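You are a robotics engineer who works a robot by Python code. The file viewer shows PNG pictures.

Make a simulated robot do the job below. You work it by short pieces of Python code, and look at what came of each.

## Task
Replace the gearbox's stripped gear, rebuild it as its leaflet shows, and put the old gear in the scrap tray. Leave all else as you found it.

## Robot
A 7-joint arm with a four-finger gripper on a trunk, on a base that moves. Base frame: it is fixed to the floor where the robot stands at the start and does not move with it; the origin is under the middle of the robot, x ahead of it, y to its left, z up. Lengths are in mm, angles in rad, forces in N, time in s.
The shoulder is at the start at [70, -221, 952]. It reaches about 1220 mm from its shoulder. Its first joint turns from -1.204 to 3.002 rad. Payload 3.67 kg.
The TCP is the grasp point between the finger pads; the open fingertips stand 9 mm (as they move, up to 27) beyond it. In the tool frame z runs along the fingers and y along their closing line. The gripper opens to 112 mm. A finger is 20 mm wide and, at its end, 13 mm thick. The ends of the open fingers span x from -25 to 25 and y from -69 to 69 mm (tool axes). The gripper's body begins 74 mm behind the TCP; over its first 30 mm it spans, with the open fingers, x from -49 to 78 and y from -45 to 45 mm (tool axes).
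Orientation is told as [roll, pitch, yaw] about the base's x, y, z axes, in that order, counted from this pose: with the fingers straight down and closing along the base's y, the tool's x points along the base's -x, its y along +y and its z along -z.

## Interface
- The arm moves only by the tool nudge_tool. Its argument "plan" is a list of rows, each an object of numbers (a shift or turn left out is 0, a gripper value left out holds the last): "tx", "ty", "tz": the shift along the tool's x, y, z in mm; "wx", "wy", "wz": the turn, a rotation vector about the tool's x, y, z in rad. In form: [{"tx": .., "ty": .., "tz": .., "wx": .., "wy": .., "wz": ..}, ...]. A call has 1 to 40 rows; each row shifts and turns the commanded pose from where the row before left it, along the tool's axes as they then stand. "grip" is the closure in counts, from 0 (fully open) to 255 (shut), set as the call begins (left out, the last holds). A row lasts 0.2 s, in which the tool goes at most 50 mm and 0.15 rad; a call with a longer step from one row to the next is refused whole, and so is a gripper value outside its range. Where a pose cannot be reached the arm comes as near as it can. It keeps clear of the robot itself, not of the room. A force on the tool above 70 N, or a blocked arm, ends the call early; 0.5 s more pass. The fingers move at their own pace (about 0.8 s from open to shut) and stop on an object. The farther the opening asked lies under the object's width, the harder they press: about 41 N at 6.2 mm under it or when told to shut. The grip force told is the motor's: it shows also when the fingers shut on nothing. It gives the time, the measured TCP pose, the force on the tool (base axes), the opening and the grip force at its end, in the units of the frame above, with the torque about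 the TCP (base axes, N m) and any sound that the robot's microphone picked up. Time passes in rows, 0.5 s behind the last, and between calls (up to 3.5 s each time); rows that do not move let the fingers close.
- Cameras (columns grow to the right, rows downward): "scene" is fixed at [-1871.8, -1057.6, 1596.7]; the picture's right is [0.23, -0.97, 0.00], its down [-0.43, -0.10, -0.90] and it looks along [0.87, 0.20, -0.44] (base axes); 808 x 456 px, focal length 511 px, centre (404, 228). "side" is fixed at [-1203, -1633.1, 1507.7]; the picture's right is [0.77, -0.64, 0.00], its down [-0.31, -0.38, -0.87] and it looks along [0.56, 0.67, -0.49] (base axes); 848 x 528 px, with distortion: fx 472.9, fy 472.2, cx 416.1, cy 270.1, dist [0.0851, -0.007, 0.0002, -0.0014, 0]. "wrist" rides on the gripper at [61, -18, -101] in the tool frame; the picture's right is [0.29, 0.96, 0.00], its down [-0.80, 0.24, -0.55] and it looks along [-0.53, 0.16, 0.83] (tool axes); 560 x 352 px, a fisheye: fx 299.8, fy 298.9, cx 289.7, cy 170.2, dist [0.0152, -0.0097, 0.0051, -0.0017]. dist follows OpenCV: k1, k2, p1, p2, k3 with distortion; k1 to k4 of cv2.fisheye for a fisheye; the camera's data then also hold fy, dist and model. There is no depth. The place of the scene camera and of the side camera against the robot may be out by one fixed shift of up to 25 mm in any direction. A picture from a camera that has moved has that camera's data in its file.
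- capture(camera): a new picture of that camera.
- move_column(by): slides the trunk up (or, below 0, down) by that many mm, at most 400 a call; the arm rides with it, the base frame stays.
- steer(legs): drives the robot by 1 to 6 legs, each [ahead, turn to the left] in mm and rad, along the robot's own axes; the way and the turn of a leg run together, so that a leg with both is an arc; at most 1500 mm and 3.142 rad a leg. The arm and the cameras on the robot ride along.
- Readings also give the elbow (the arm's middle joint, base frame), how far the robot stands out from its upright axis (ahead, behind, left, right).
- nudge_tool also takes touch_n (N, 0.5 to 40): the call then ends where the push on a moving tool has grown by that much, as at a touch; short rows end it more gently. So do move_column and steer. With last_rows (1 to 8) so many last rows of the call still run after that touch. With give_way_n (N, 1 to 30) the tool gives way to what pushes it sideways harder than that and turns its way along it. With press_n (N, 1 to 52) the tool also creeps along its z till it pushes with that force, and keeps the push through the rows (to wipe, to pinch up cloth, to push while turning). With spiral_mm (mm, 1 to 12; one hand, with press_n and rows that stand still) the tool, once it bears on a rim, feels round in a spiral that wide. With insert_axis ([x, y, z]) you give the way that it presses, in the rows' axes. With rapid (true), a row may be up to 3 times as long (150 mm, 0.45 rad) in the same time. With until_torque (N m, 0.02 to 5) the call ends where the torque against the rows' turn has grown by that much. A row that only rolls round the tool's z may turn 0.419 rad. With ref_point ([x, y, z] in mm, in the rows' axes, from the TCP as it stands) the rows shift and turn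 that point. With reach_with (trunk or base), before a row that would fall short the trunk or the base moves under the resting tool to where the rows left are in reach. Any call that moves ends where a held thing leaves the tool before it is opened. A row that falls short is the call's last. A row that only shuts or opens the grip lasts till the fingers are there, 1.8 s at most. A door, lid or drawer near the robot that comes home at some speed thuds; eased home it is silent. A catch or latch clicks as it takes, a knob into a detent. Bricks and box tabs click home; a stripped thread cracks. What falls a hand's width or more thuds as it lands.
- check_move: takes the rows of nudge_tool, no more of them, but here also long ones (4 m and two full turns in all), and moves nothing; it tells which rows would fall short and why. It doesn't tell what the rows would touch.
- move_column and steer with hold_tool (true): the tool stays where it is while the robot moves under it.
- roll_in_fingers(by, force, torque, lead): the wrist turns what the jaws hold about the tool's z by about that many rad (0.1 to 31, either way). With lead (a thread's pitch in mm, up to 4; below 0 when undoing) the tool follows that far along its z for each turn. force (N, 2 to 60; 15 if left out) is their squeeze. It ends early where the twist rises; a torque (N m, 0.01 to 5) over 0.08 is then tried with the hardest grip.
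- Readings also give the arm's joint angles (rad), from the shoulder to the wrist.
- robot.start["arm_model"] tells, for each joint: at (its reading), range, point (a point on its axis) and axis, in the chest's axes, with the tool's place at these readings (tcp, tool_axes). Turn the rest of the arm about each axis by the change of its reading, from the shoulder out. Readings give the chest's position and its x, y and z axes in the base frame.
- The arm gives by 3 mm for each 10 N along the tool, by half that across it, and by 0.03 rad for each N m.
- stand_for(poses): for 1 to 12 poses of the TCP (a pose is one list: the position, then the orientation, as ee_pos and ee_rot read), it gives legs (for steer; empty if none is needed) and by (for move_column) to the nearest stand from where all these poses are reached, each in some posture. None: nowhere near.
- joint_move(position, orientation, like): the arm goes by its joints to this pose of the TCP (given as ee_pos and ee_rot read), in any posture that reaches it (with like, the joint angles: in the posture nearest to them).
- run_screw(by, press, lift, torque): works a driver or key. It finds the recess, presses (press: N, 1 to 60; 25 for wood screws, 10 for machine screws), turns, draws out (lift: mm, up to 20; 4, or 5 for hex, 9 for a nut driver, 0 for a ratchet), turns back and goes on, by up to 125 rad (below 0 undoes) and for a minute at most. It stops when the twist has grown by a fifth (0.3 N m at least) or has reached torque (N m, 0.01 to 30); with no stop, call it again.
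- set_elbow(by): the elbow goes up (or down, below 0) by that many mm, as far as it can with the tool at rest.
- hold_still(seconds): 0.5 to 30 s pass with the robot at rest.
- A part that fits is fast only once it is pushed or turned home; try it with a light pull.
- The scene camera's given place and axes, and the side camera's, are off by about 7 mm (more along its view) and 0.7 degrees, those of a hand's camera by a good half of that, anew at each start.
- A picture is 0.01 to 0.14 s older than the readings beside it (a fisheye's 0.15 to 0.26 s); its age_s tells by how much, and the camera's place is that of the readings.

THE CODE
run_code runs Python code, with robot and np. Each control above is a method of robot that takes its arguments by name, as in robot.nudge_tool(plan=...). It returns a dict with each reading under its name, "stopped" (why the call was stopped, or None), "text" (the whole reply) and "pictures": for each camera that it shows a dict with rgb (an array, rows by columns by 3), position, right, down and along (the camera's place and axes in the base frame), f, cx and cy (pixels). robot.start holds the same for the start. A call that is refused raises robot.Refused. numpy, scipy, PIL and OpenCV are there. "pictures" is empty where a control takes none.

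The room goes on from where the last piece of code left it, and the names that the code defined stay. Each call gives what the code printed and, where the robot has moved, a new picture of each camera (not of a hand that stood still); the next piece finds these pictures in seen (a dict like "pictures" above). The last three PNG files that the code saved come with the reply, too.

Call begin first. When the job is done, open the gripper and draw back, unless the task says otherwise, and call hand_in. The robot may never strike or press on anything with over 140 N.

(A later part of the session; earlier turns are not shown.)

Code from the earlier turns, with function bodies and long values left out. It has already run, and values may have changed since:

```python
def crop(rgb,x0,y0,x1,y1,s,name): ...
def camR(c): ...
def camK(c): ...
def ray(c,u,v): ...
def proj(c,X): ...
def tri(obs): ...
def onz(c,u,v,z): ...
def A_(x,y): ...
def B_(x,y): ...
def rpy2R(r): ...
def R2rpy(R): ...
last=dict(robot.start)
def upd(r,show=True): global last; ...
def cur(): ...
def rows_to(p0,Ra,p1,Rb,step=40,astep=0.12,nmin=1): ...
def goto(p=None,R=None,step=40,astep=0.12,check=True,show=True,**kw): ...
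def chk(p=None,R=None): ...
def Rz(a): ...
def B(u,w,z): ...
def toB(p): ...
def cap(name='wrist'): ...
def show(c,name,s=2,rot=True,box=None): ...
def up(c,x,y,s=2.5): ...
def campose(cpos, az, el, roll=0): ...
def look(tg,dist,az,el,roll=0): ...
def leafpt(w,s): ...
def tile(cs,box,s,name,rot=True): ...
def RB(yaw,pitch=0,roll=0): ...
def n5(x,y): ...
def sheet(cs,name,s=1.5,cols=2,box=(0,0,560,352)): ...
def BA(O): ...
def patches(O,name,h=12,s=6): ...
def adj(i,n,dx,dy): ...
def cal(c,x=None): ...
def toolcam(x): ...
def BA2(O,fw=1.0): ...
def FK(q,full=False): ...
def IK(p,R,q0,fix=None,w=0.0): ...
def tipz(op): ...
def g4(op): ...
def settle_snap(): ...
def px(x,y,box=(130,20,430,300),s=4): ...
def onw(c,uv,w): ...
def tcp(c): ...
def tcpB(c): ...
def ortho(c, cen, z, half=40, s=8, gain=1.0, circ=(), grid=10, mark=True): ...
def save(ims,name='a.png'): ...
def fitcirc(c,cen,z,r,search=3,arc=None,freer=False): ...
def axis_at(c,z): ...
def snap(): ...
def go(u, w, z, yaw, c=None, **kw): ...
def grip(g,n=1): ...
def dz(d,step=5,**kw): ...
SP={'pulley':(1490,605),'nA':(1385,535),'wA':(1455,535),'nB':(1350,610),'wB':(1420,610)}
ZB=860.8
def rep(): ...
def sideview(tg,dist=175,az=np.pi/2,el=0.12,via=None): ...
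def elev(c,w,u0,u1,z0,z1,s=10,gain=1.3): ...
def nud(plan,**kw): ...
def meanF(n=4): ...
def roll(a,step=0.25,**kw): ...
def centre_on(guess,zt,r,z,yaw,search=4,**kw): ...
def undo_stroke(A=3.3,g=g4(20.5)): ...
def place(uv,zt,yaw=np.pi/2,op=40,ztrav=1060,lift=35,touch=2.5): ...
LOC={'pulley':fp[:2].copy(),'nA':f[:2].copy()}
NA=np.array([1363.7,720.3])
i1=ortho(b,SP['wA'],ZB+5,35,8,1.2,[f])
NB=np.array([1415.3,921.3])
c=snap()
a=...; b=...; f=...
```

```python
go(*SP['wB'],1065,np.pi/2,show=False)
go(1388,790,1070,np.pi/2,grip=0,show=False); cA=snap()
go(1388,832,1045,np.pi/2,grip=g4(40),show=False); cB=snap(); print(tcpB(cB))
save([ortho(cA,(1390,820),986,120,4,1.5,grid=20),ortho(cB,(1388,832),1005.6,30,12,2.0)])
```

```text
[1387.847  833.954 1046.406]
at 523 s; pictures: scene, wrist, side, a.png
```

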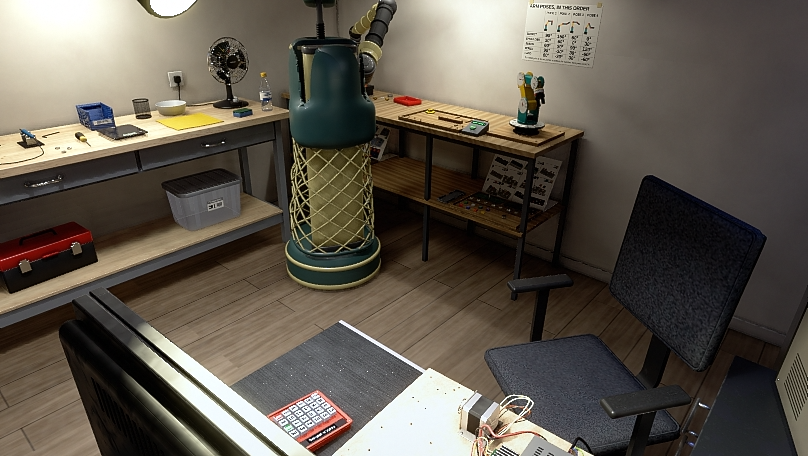

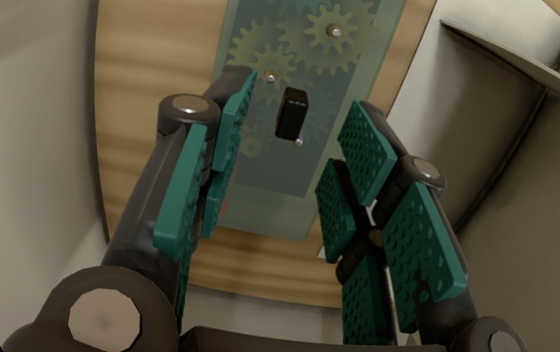

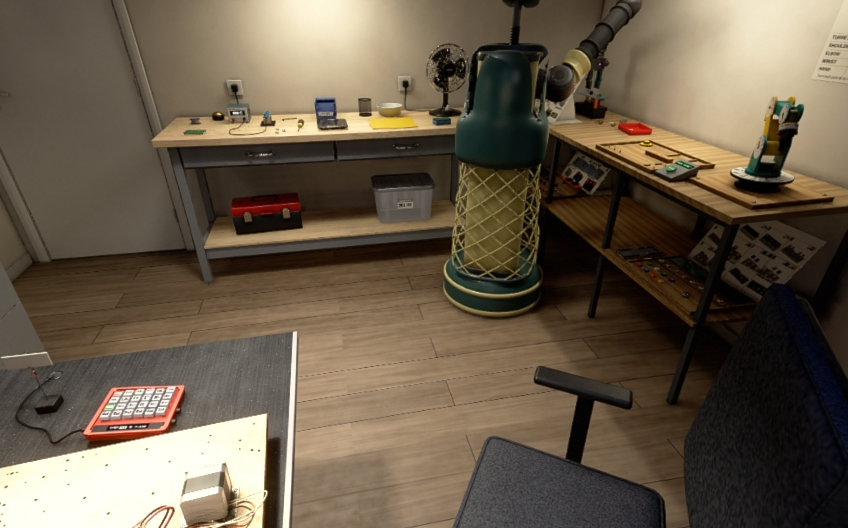

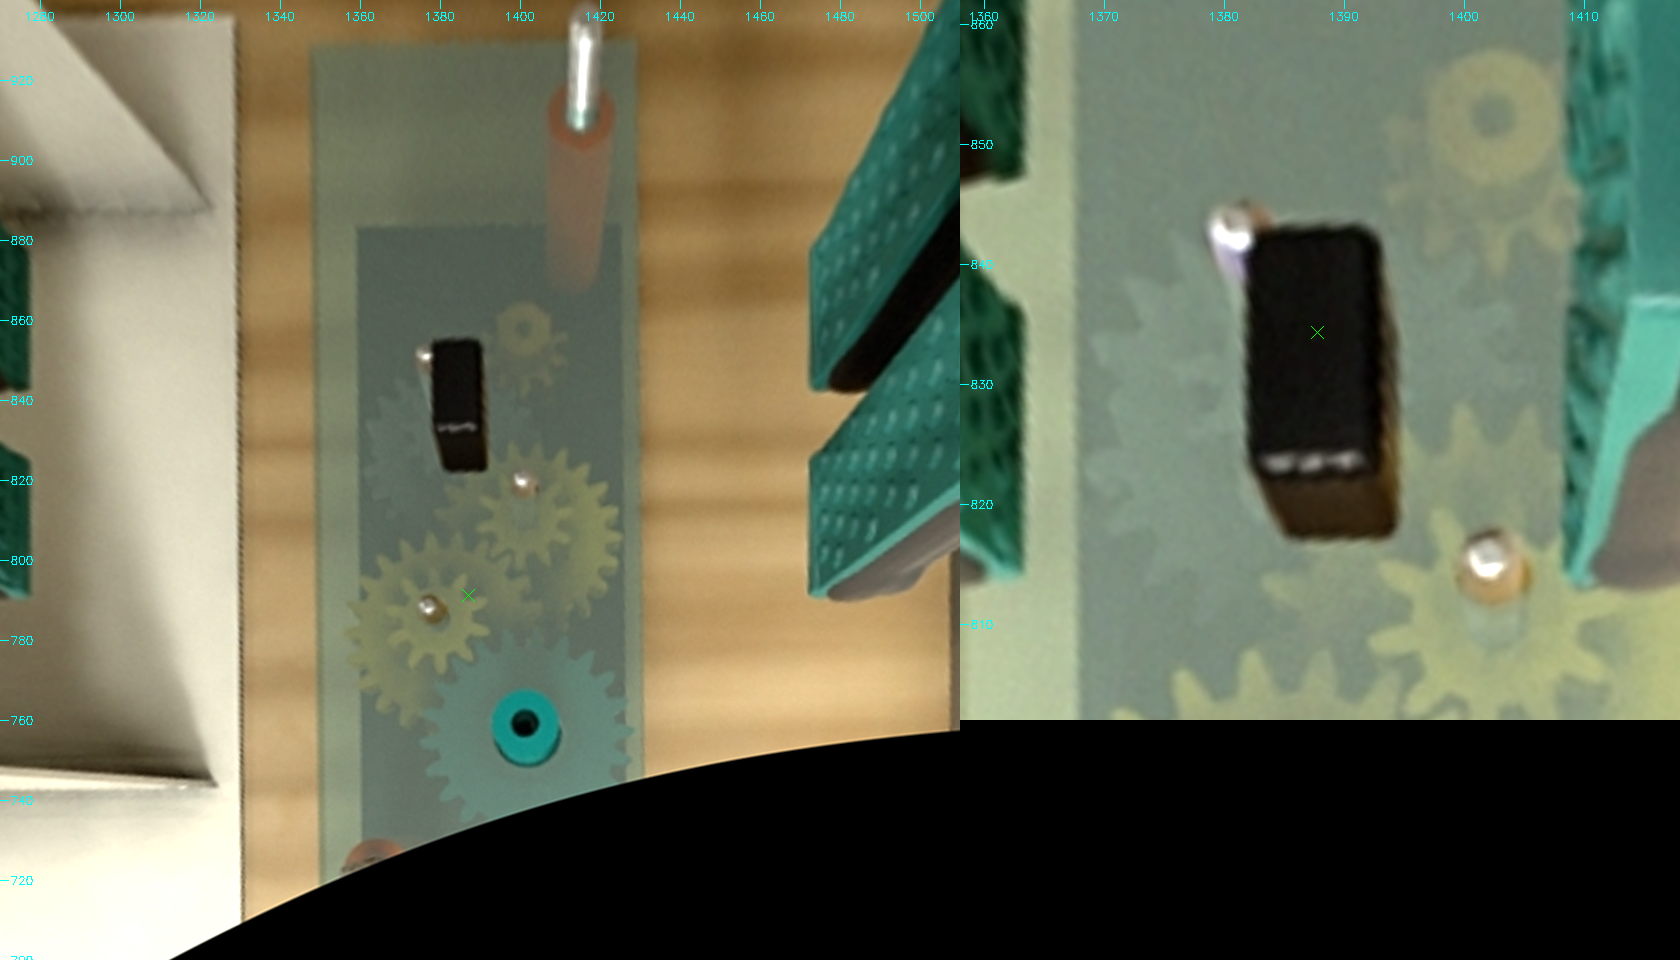

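```python
YC=np.pi/2+0.010
go(1387.5,832.9,1019,YC,cB,step=4,touch_n=4,grip=g4(26))
c=snap(); print(tcpB(c)); i0=ortho(c,(1388,832),1005.6,25,12,2.0)
save(i0)
```

```text
B [1387.6  831.2 1020.1] rpy [0.001 0.    1.575] F [-0.4  0.9 -0.5] M [-0.    0.01 -0.01] op 26.2 ff 0.0 elb 1440 
[1388.114  832.213 1018.468]
at 526 s; pictures: scene, wrist, side, a.png
```

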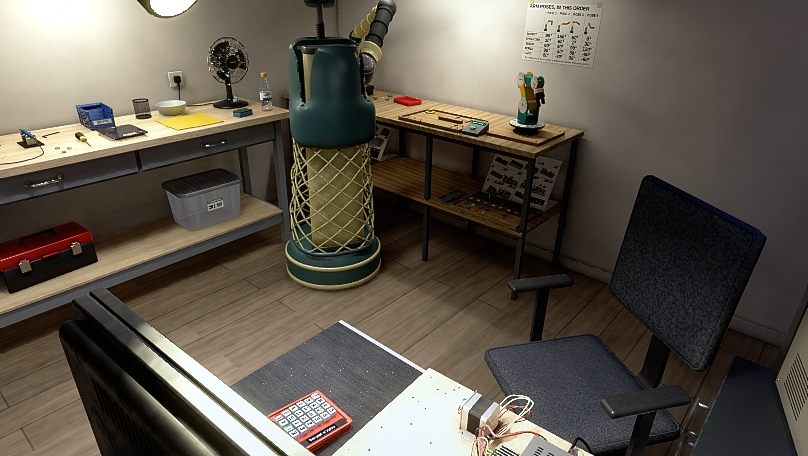

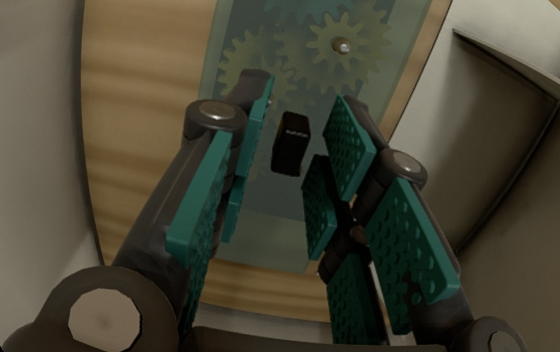

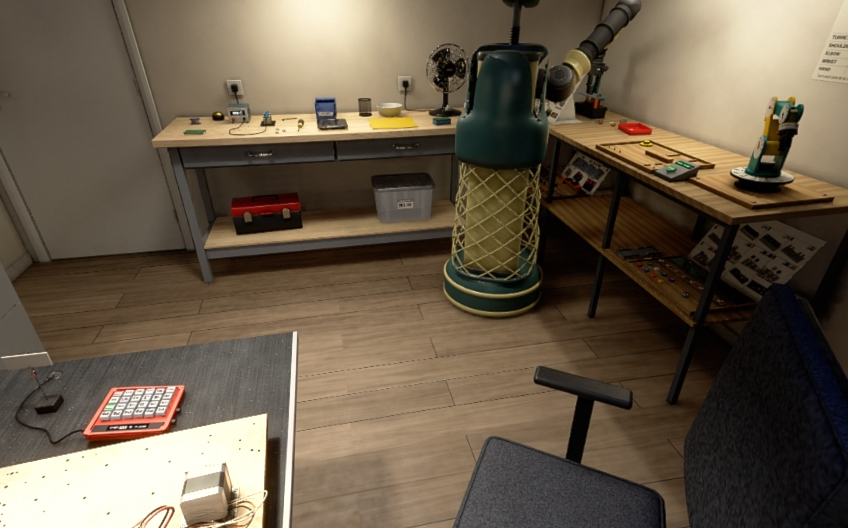

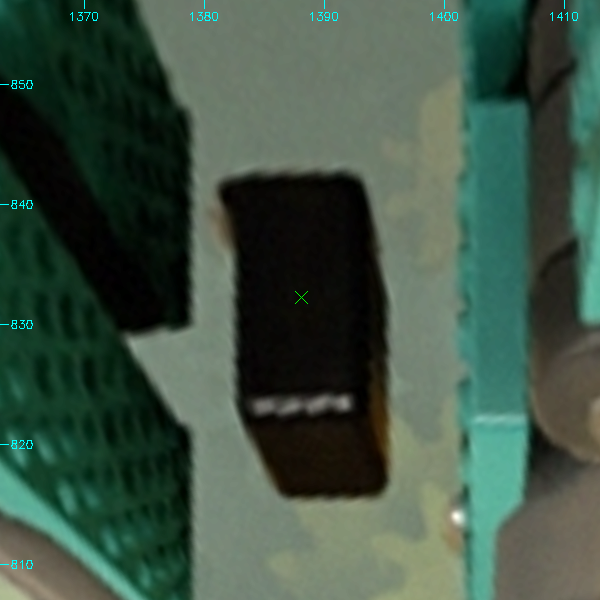

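```python
grip(255,3); CREF=[snap()]
for d in [3,4,5,6,6]:
    dz(d,1,touch_n=6); CREF.append(snap()); print(tcpB(CREF[-1]))
    if last['force'][2]<-6: break
sheet([CREF[0],CREF[2],CREF[4],CREF[-1]],'a.png',1.5,2)
```

```text
B [1387.6  830.7 1020.8] rpy [-0.002  0.006  1.583] F [-1.6  0.8  0.9] M [-0.25  0.08  0.1 ] op 11.9 ff 40.7 elb 1440 ['mean force: [-0.73, 0.33, 0.36]']
B [1387.4  830.7 1022.1] rpy [-0.001  0.001  1.582] F [-3.4  0.5 -1.2] M [-0.01  0.16  0.17] op 11.9 ff 40.6 elb 1440 
[1387.354  830.719 1021.537]
B [1387.5  830.8 1026.6] rpy [0.001 0.003 1.582] F [-2.4 -0.1 -3. ] M [-0.01  0.11  0.06] op 11.9 ff 40.7 elb 1442 
[1387.101  831.665 1027.084]
B [1387.4  831.  1032.2] rpy [0.001 0.003 1.582] F [-2.8  1.3 -1.8] M [ 0.    0.14 -0.03] op 11.9 ff 40.8 elb 1445 
[1387.079  831.936 1032.215]
B [1386.5  832.6 1037.7] rpy [0.001 0.003 1.582] F [-4.1 -0.6 -1.7] M [-0.03  0.11  0.07] op 11.9 ff 41.3 elb 1446 
[1388.075  830.519 1037.637]
B [1389.8  831.7 1043.8] rpy [-0.004  0.002  1.579] F [-0.1  0.  -0.9] M [ 0.02 -0.03  0.  ] op 11.9 ff 40.8 elb 1453 
[1387.553  831.364 1043.562]
at 539 s; pictures: scene, wrist, side, a.png
```

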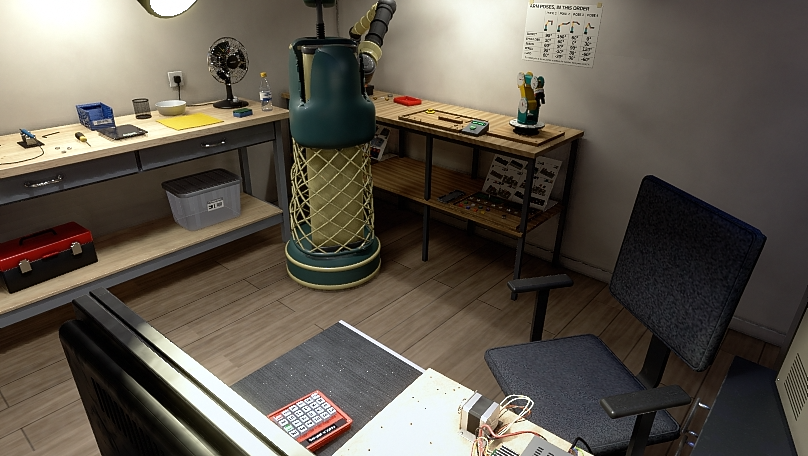

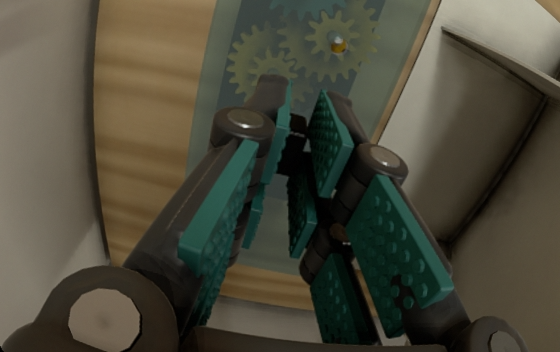

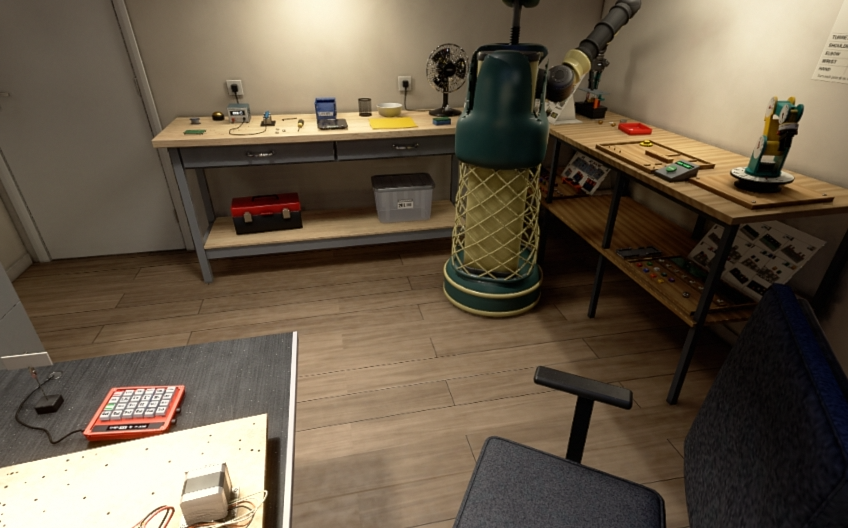

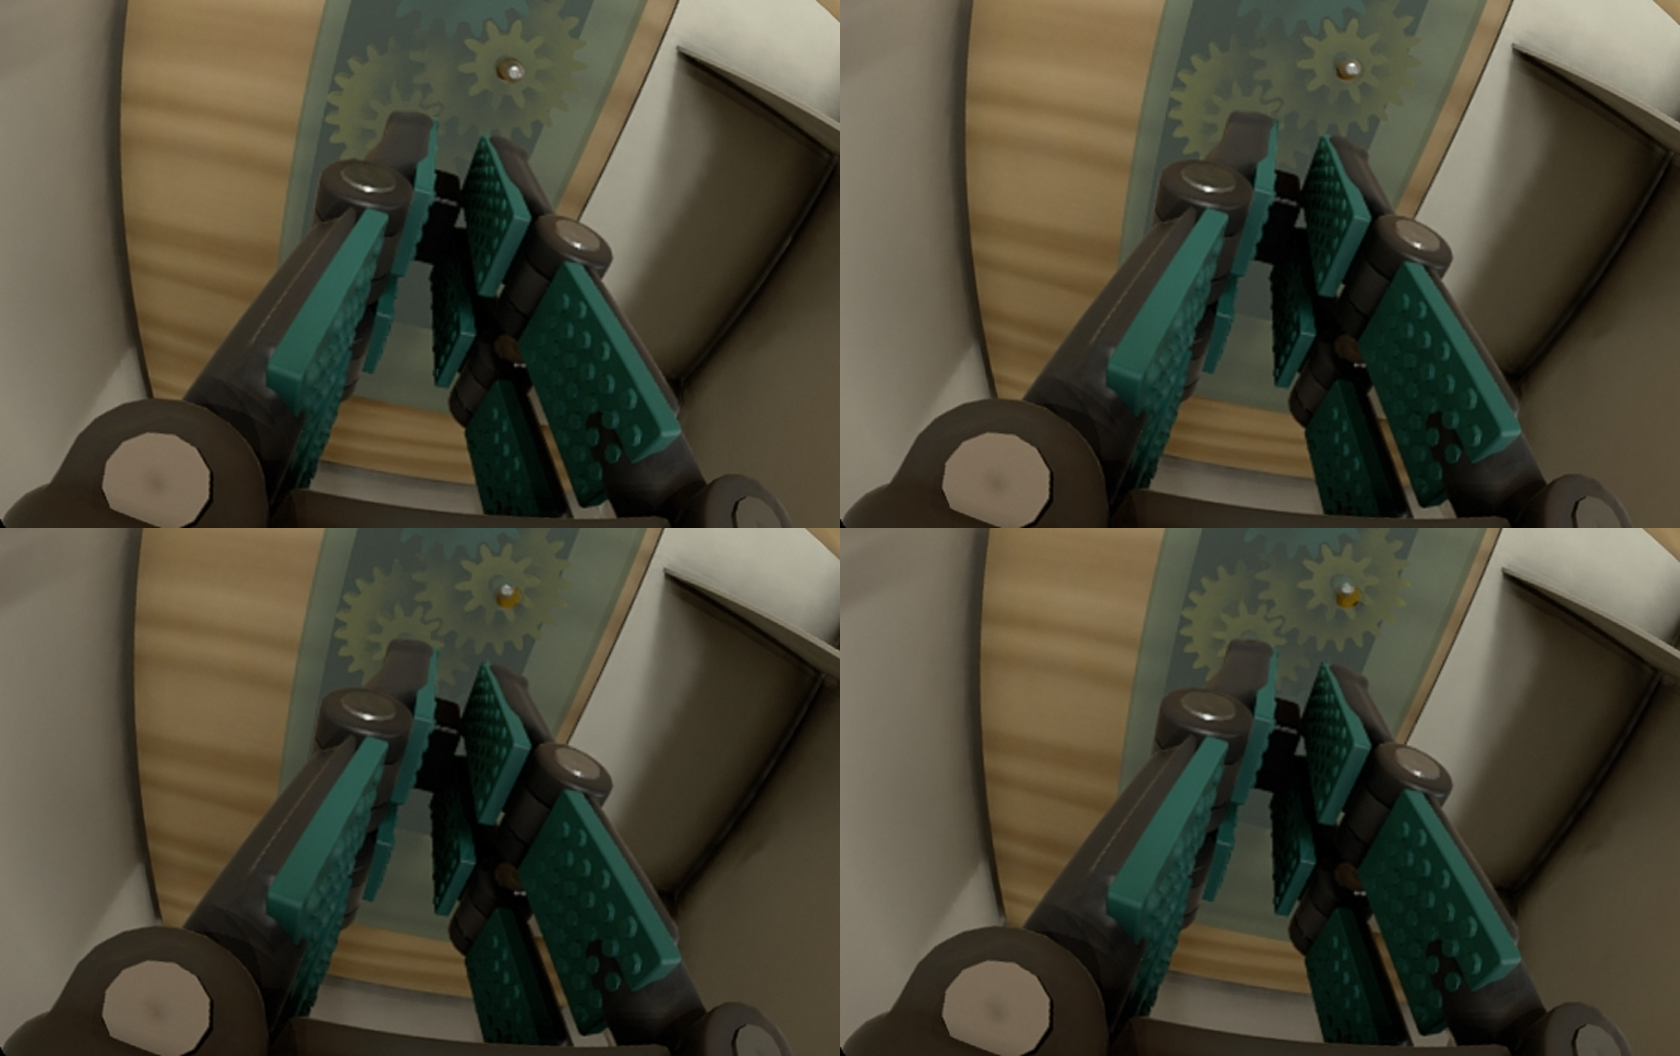

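```python
dz(25,8)
go(1388,520,1068,np.pi/2,step=30); print(last['joint angles'])
go(1270,375,1040,np.pi/2,step=25); print(last['joint angles'],toB(last['elbow']))
go(1270,375,915,np.pi/2,step=25); print(last['joint angles'],toB(last['elbow']))
```

```text
B [1389.   830.8 1069.9] rpy [-0.004  0.002  1.579] F [-0.8  0.4 -0.8] M [0.   0.01 0.  ] op 11.9 ff 41.1 elb 1458 
B [1382.9  520.1 1069.8] rpy [0.002 0.002 1.573] F [ 0.1  0.4 -1.5] M [0.   0.04 0.  ] op 11.9 ff 41.5 elb 1572 
[2.964, 0.562, -0.328, 1.963, -0.602, -0.894, -0.532]
B [1275.3  375.2 1040.4] rpy [ 0.002 -0.001  1.562] F [-0.1  0.2 -1.9] M [0. 0. 0.] op 11.9 ff 41.0 elb 1644 
[2.958, 0.143, -0.747, 2.349, 0.042, -0.562, -1.257] [1002.839  286.935 1644.4  ]
B [1269.6  373.1  914.1] rpy [0.005 0.    1.572] F [ 0.6 -0.4 -2.4] M [-0.01  0.03 -0.01] op 11.9 ff 40.8 elb 1591 
[2.763, 0.328, -0.691, 2.389, 0.023, -0.258, -1.248] [1120.502  322.898 1591.3  ]
at 548 s; pictures: scene, wrist, side
```

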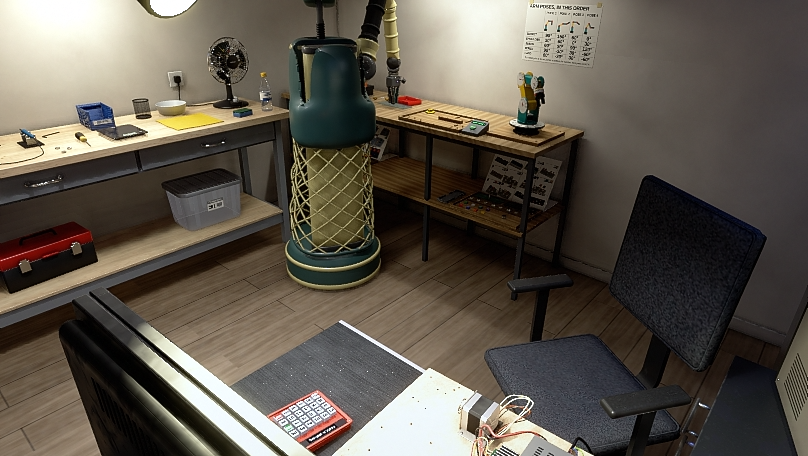

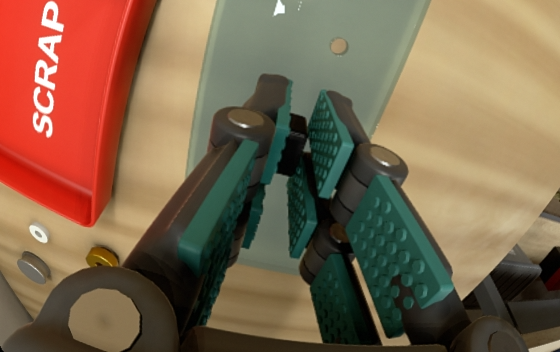

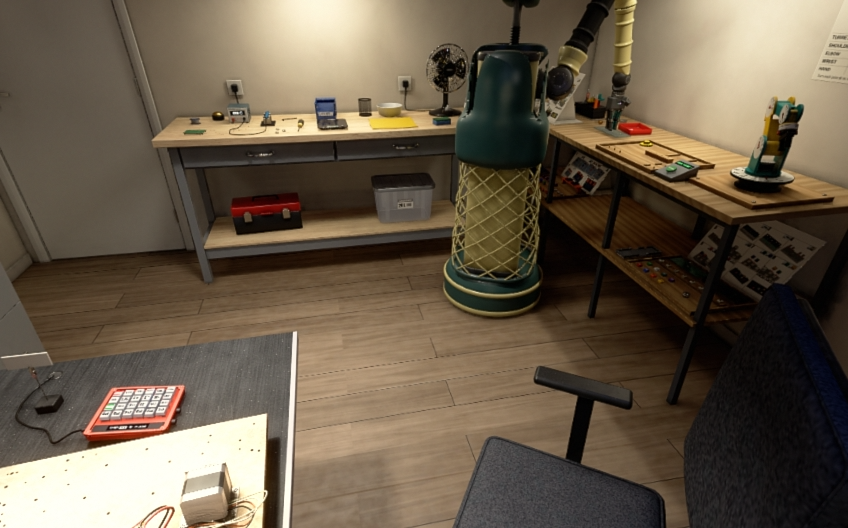

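```python
dz(-22,1.5,touch_n=3); c=snap(); print('touch',tcpB(c)); LOC['cover']=tcpB(c)
nud([{}]*2,grip=g4(30)); dz(30,8); cC=snap()
go(1290,430,1060,np.pi/2,step=30,show=False); go(1388,620,1080,np.pi/2,grip=0,show=False)
go(1388,775,1050,np.pi/2); cA=snap(); print(cA['q'])
go(1388,850,1040,np.pi/2); cB=snap()
save([ortho(cA,(1390,790),970,90,5,1.5,grid=20),ortho(cB,(1390,850),945,60,7.5,2.0,grid=10)])
```

```text
B [1271.4  373.9  901.4] rpy [0.005 0.    1.572] F [ 0.1  0.3 -0.6] M [ 0.    0.04 -0.01] op 11.9 ff 41.0 elb 1581 ['stopped in row 11: the force on the tool changed by as much as was asked']
touch [1270.274  374.793  901.608]
B [1270.9  373.   931.2] rpy [0.005 0.    1.572] F [ 0.2  0.2 -0.5] M [-0.02 -0.01 -0.03] op 29.6 ff 0.0 elb 1601 
B [1385.2  772.9 1055.4] rpy [-0.003 -0.007  1.571] F [ 0.  -1.  -0.2] M [0.01 0.03 0.03] op 112.1 ff 0.1 elb 1531 
[2.464, 0.075, -0.351, 1.552, 0.208, -0.927, -0.918]
B [1390.9  850.  1040.7] rpy [0.002 0.004 1.57 ] F [-0.2  0.3  0.5] M [0.05 0.01 0.  ] op 112.1 ff 0.0 elb 1482
at 562 s; pictures: scene, wrist, side, a.png
```

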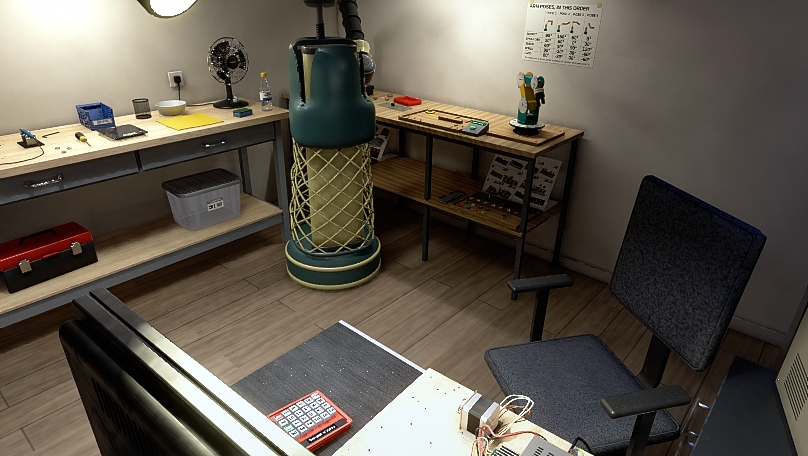

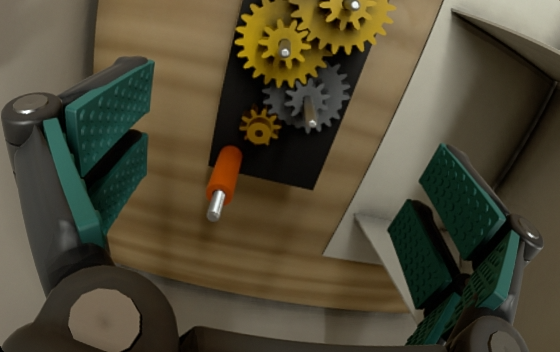

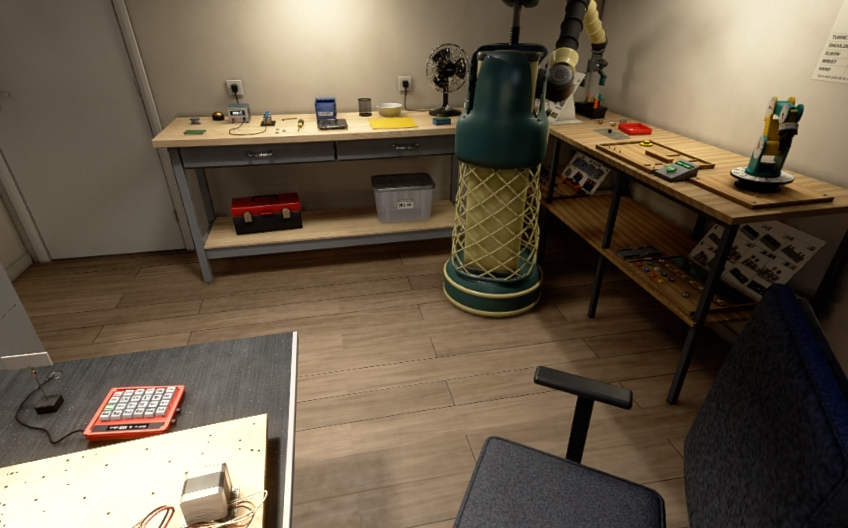

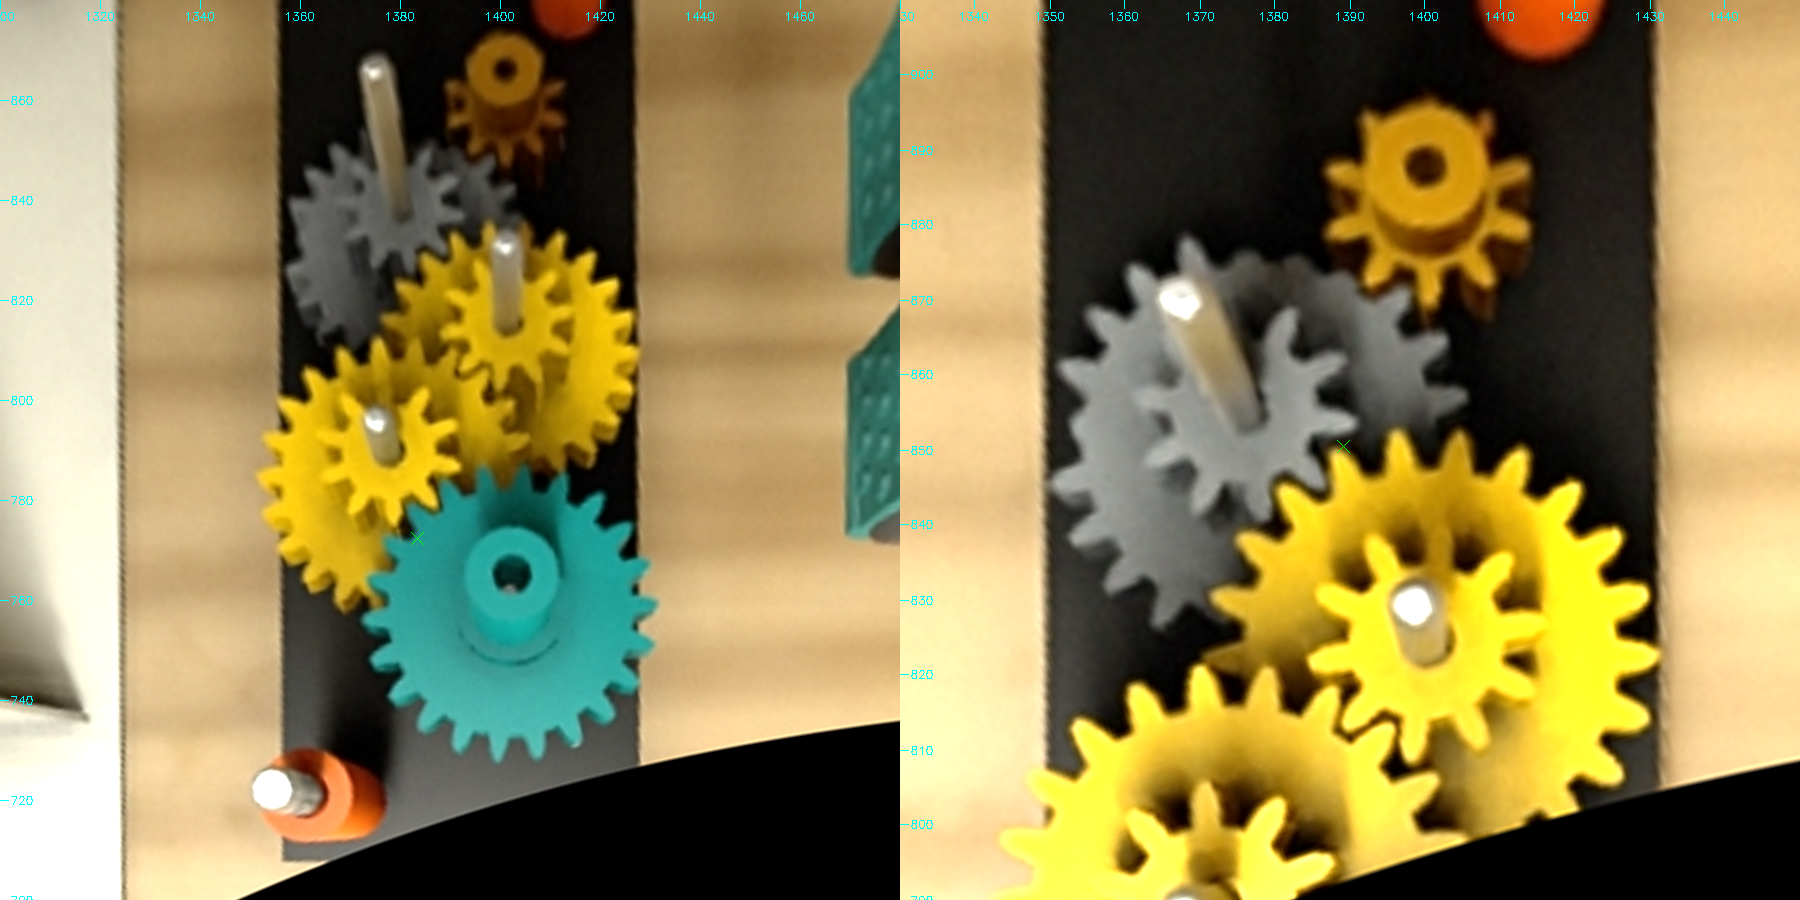

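```python
OPEN0=[cA,cB]
YG=0.66
S4=np.array([1402.,756.5])
go(*S4,1045,np.pi/2,show=False); c1_=snap(); f1=fitcirc(c1_,S4,999,8,search=4,freer=True)
go(*S4,1040,YG,grip=g4(30),show=False); c=snap(); f=fitcirc(c,S4,999,8,search=4,freer=True); print(f1,f,tcpB(c),axis_at(c,990))
save([ortho(c1_,S4,999,30,10,1.5,[f1]),ortho(c,S4,999,30,10,1.5,[f])])
```

```text
[1402.937  756.235    7.916] [1403.073  756.263    7.794] [1404.333  757.062 1038.927] [1404.247  757.001  990.   ]
at 568 s; pictures: scene, wrist, side, a.png
```

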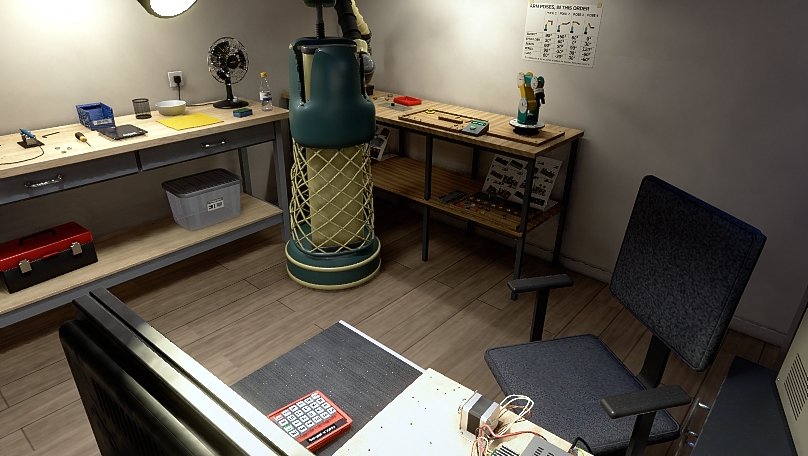

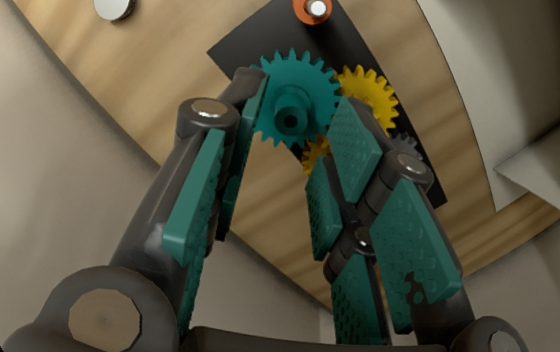

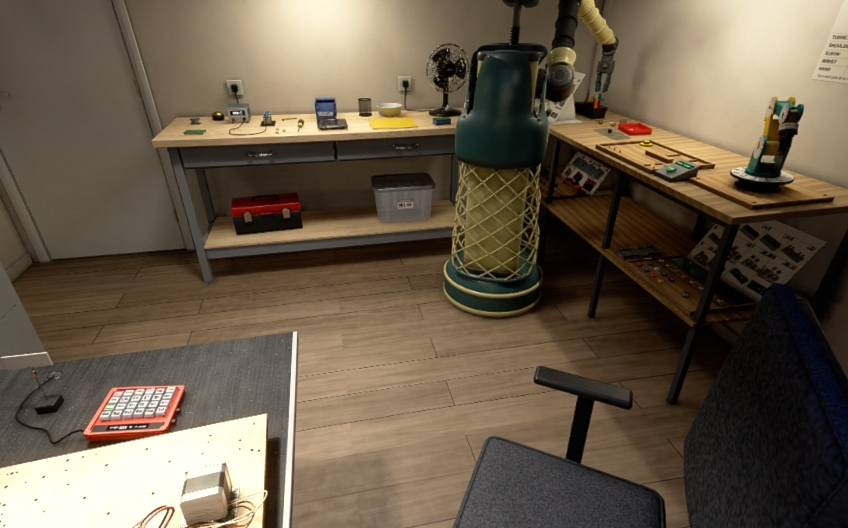

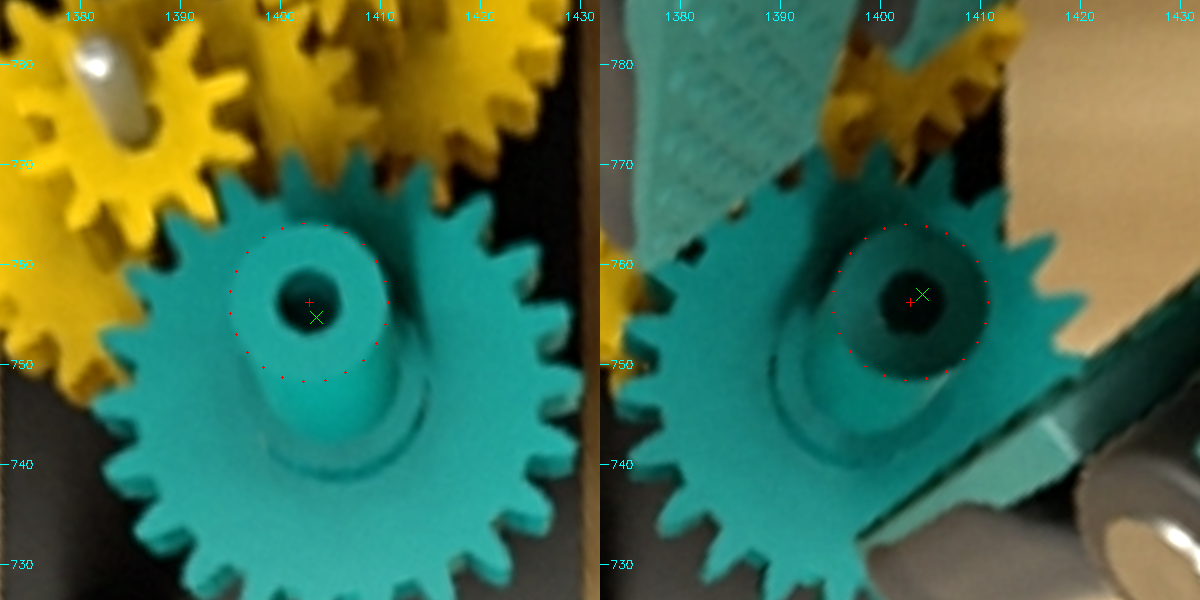

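```python
S4=np.array([1403.0,756.2])
def shiftB(du=0,dw=0,dzz=0,**kw):
    R=cur()[1]; t=R.T@B(du,dw,dzz); return nud([dict(tx=float(t[0]),ty=float(t[1]),tz=float(t[2]))],**kw)
def relieve(n=3,tol=0.9):
    for i in range(n):
        F=meanF(4)
        if np.hypot(*F[:2])<tol: break
        shiftB(*np.clip(F[:2]/6,-1,1))
    print('relieve',i,F.round(1))
go(*S4,1009,YG,c,step=4,touch_n=4)
c=snap(); f=fitcirc(c,S4,999,7.9,search=2); print(f,axis_at(c,990),tcpB(c))
d=f-axis_at(c,995)[:2]; shiftB(*d)
grip(g4(8),3); relieve(); a=snap(); print(tcpB(a))
for d in [4,6,8,10]:
    dz(d,1,touch_n=4)
    if last['stopped']: break
    relieve(2)
b=snap(); sheet([a,b],'a.png',3,2,(160,0,440,240))
```

```text
B [1402.4  756.2 1008.4] rpy [ 0.001 -0.006  0.658] F [ 0.2 -0.7  0.1] M [-0.01 -0.03  0.  ] op 29.8 ff 0.0 elb 1490 
[1402.289  756.44 ] [1402.551  758.065  990.   ] [1402.493  757.99  1007.41 ]
B [1401.8  755.7 1009.9] rpy [ 0.003 -0.006  0.658] F [0.3 0.5 1.1] M [-0.   -0.01  0.03] op 11.8 ff 19.4 elb 1491 ['mean force: [0.08, 0.35, 0.92]']
relieve 0 [ 0.1 -0.   1. ]
[1402.623  756.029 1008.765]
B [1403.5  756.7 1011.6] rpy [ 0.003 -0.006  0.658] F [ 0.2 -1.2  0.1] M [ 0.   -0.01  0.03] op 11.8 ff 19.2 elb 1494 
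relieve 0 [-0.2 -0.2 -0.2]
B [1402.4  755.4 1018.2] rpy [ 0.003 -0.006  0.658] F [ 0.  -0.7 -0.4] M [-0.    0.02  0.  ] op 11.8 ff 19.9 elb 1497 
relieve 0 [-0.2 -0.1 -0.7]
B [1402.3  756.6 1027.4] rpy [ 0.003 -0.006  0.658] F [0.4 0.5 0.4] M [-0.    0.01  0.01] op 11.8 ff 19.7 elb 1502 
relieve 0 [-0.2 -0.  -0.2]
B [1402.   754.6 1037.5] rpy [ 0.001 -0.006  0.658] F [0.5 0.3 0.1] M [-0.02  0.04 -0.02] op 11.8 ff 19.4 elb 1503 
relieve 0 [ 0.1 -0.2 -0.4]
at 587 s; pictures: scene, wrist, side, a.png
```

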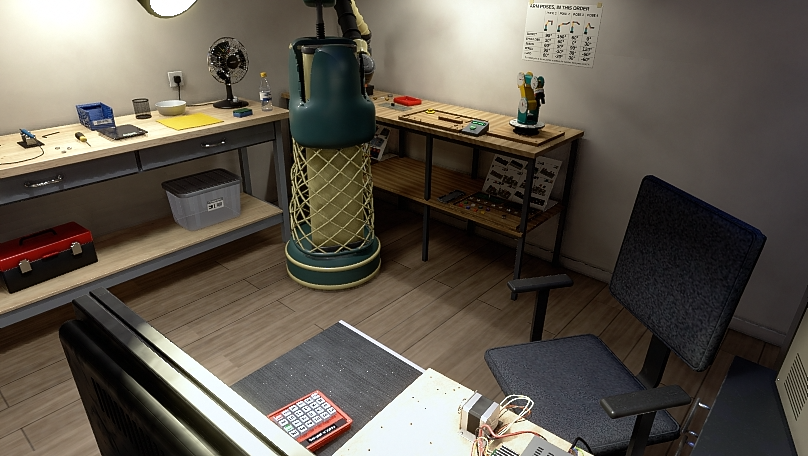

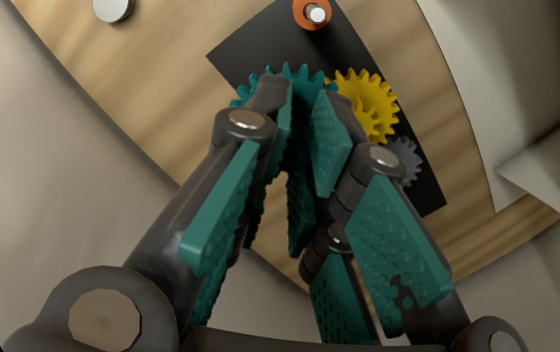

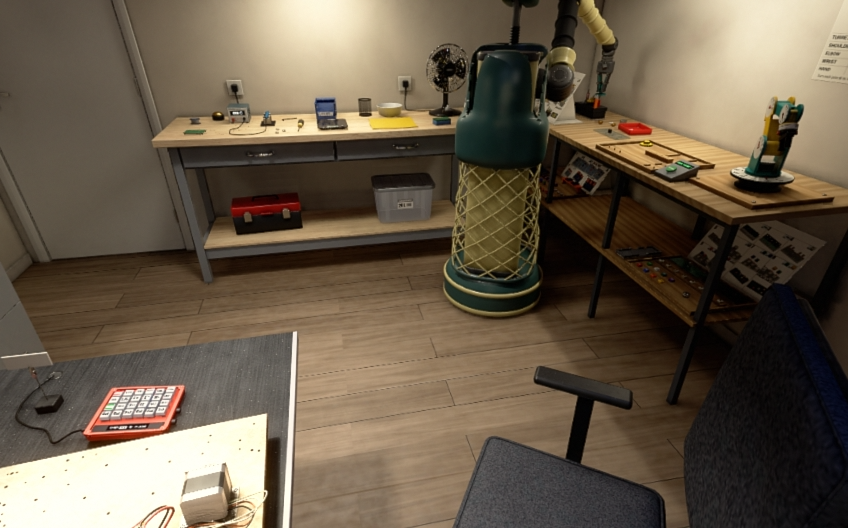

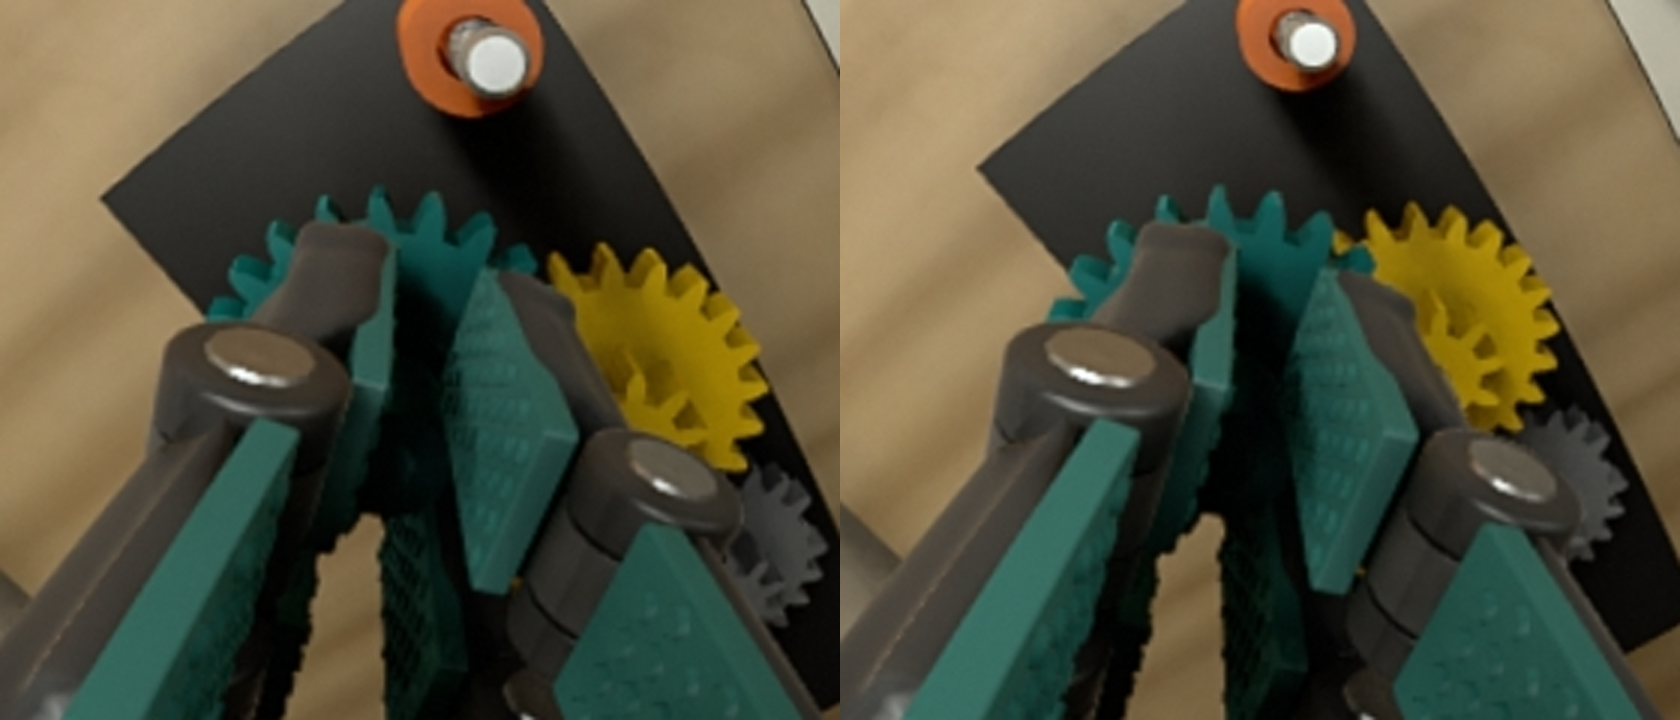

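```python
OGREF=(a,b)
dz(70,10); go(1380,700,1107,np.pi/2); c=snap(); sheet([c],'a.png',3,1,(130,0,430,352))
```

```text
B [1401.9  754.4 1107.9] rpy [ 0.003 -0.006  0.658] F [0.9 0.2 0.3] M [ 0.01 -0.   -0.03] op 11.4 ff 17.9 elb 1528 
B [1382.   700.4 1105.7] rpy [0.001 0.003 1.576] F [-0.4 -0.7  0.2] M [ 0.01 -0.   -0.01] op 11.4 ff 17.6 elb 1577
at 591 s; pictures: scene, wrist, side, a.png
```

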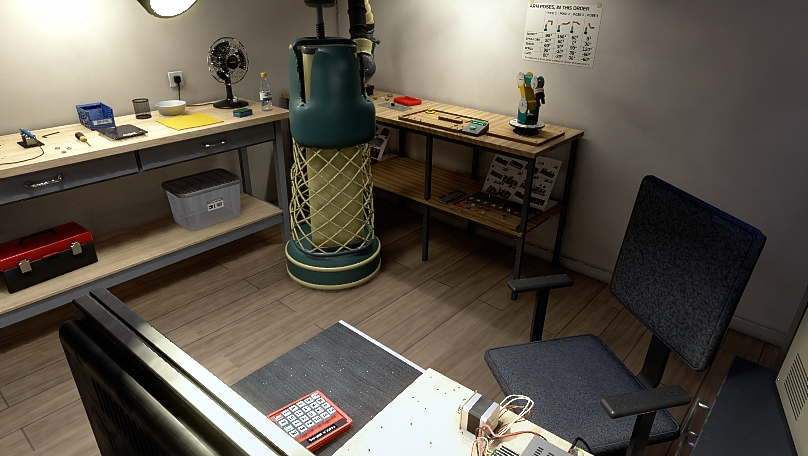

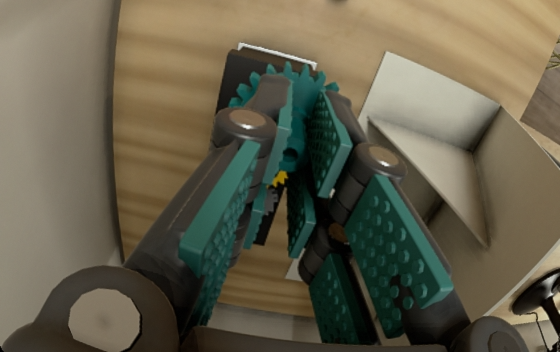

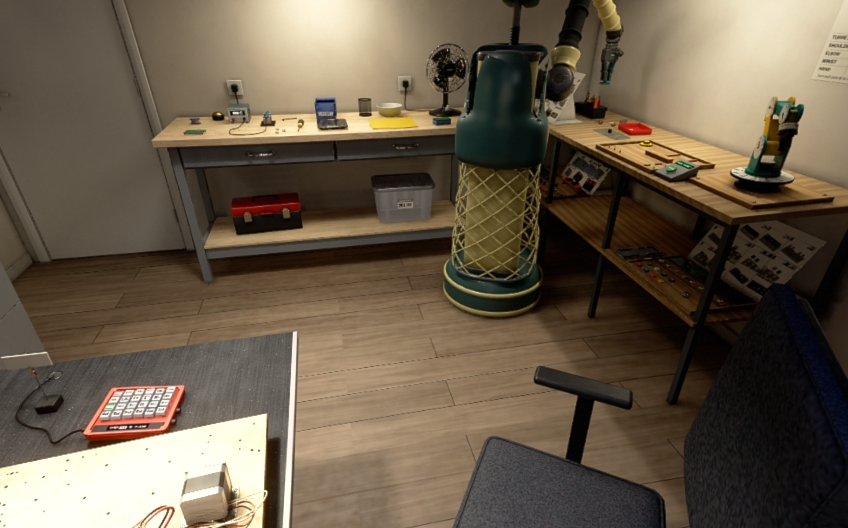

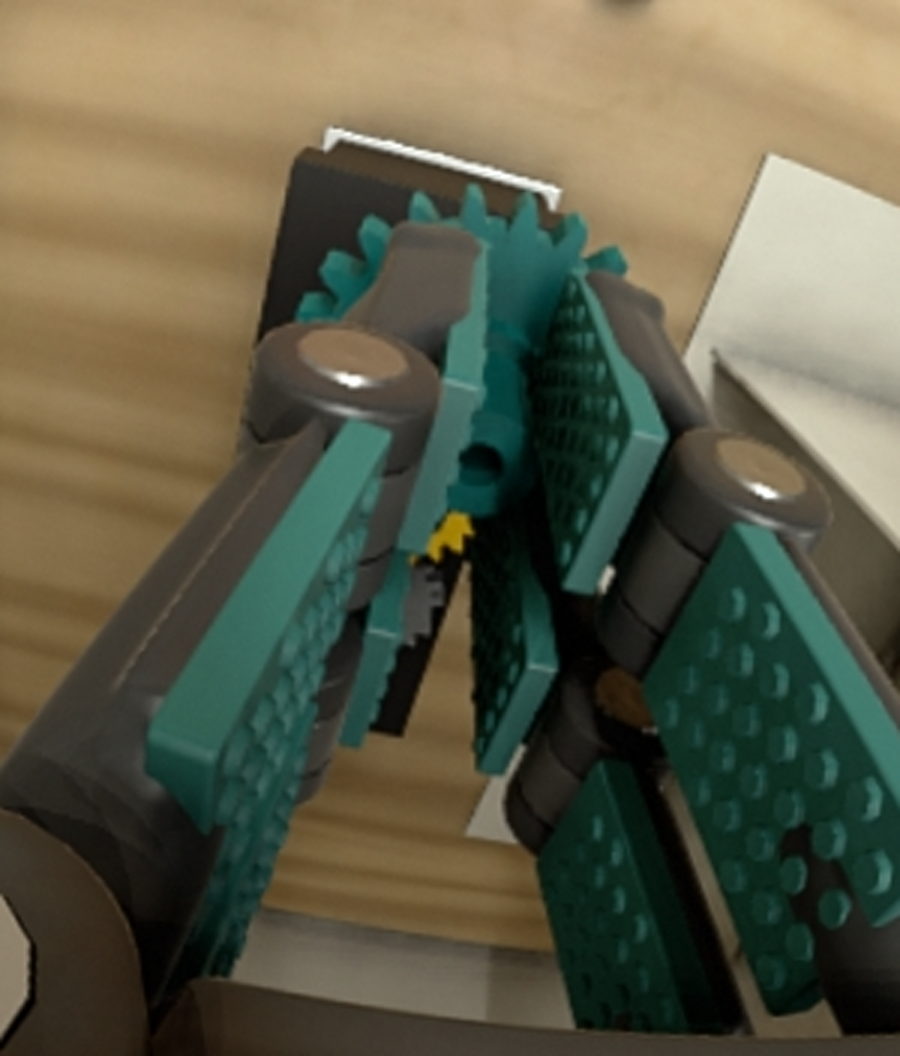

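```python
SP.update(og=(1200,550),g3=(1275,528),g2=(1278,602))
go(1330,560,1090,np.pi/2,show=False); go(*SP['og'],1000,np.pi/2,step=25); print(last['joint angles'])
go(*SP['og'],915,np.pi/2,step=10,touch_n=4)
dz(-20,1.5,touch_n=2.5); c=snap(); print('touch',tcpB(c))
if tcpB(c)[2]<908:
    nud([{}]*2,grip=g4(32)); dz(35,8); b=snap()
    f=fitcirc(b,SP['og'],ZB+32.3,7.9,freer=True,search=5); print(f); LOC['og']=f[:2].copy(); i0=ortho(b,SP['og'],ZB+32.3,40,7,1.2,[f])
    go(1300,560,1060,np.pi/2,show=False); go(1385,770,1050,np.pi/2,grip=0,show=False); go(1380,788,1030,np.pi/2); c=snap()
    save([i0,ortho(c,(1385,790),975,55,8,1.3)])
```

```text
B [1200.4  549.1 1000.3] rpy [-0.002  0.004  1.573] F [ 0.2 -0.2 -0.1] M [-0.01  0.    0.02] op 11.4 ff 17.7 elb 1624 
[2.782, 0.024, -0.365, 2.304, 0.213, -0.503, -1.009]
B [1200.9  551.2  915.5] rpy [ 0.004 -0.002  1.566] F [-0.6 -0.1  0.3] M [ 0.02 -0.01 -0.03] op 11.4 ff 17.6 elb 1583 
B [1202.8  549.1  903.9] rpy [ 0.005 -0.002  1.566] F [ 1.3 -0.2  1.7] M [-0.01  0.05 -0.02] op 11.4 ff 17.1 elb 1574 ['stopped in row 10: the force on the tool changed by as much as was asked']
touch [1201.159  550.199  903.359]
B [1202.8  550.7  938.4] rpy [ 0.004 -0.002  1.566] F [-0.2 -0.5 -0.4] M [0.01 0.02 0.  ] op 31.6 ff 0.0 elb 1598 
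[1200.933  554.798    7.344]
B [1380.6  787.3 1032.5] rpy [-0.003  0.     1.573] F [-0.2 -0.5  0.5] M [ 0.01 -0.02 -0.01] op 111.9 ff 0.0 elb 1516
at 611 s; pictures: scene, wrist, side, a.png
```

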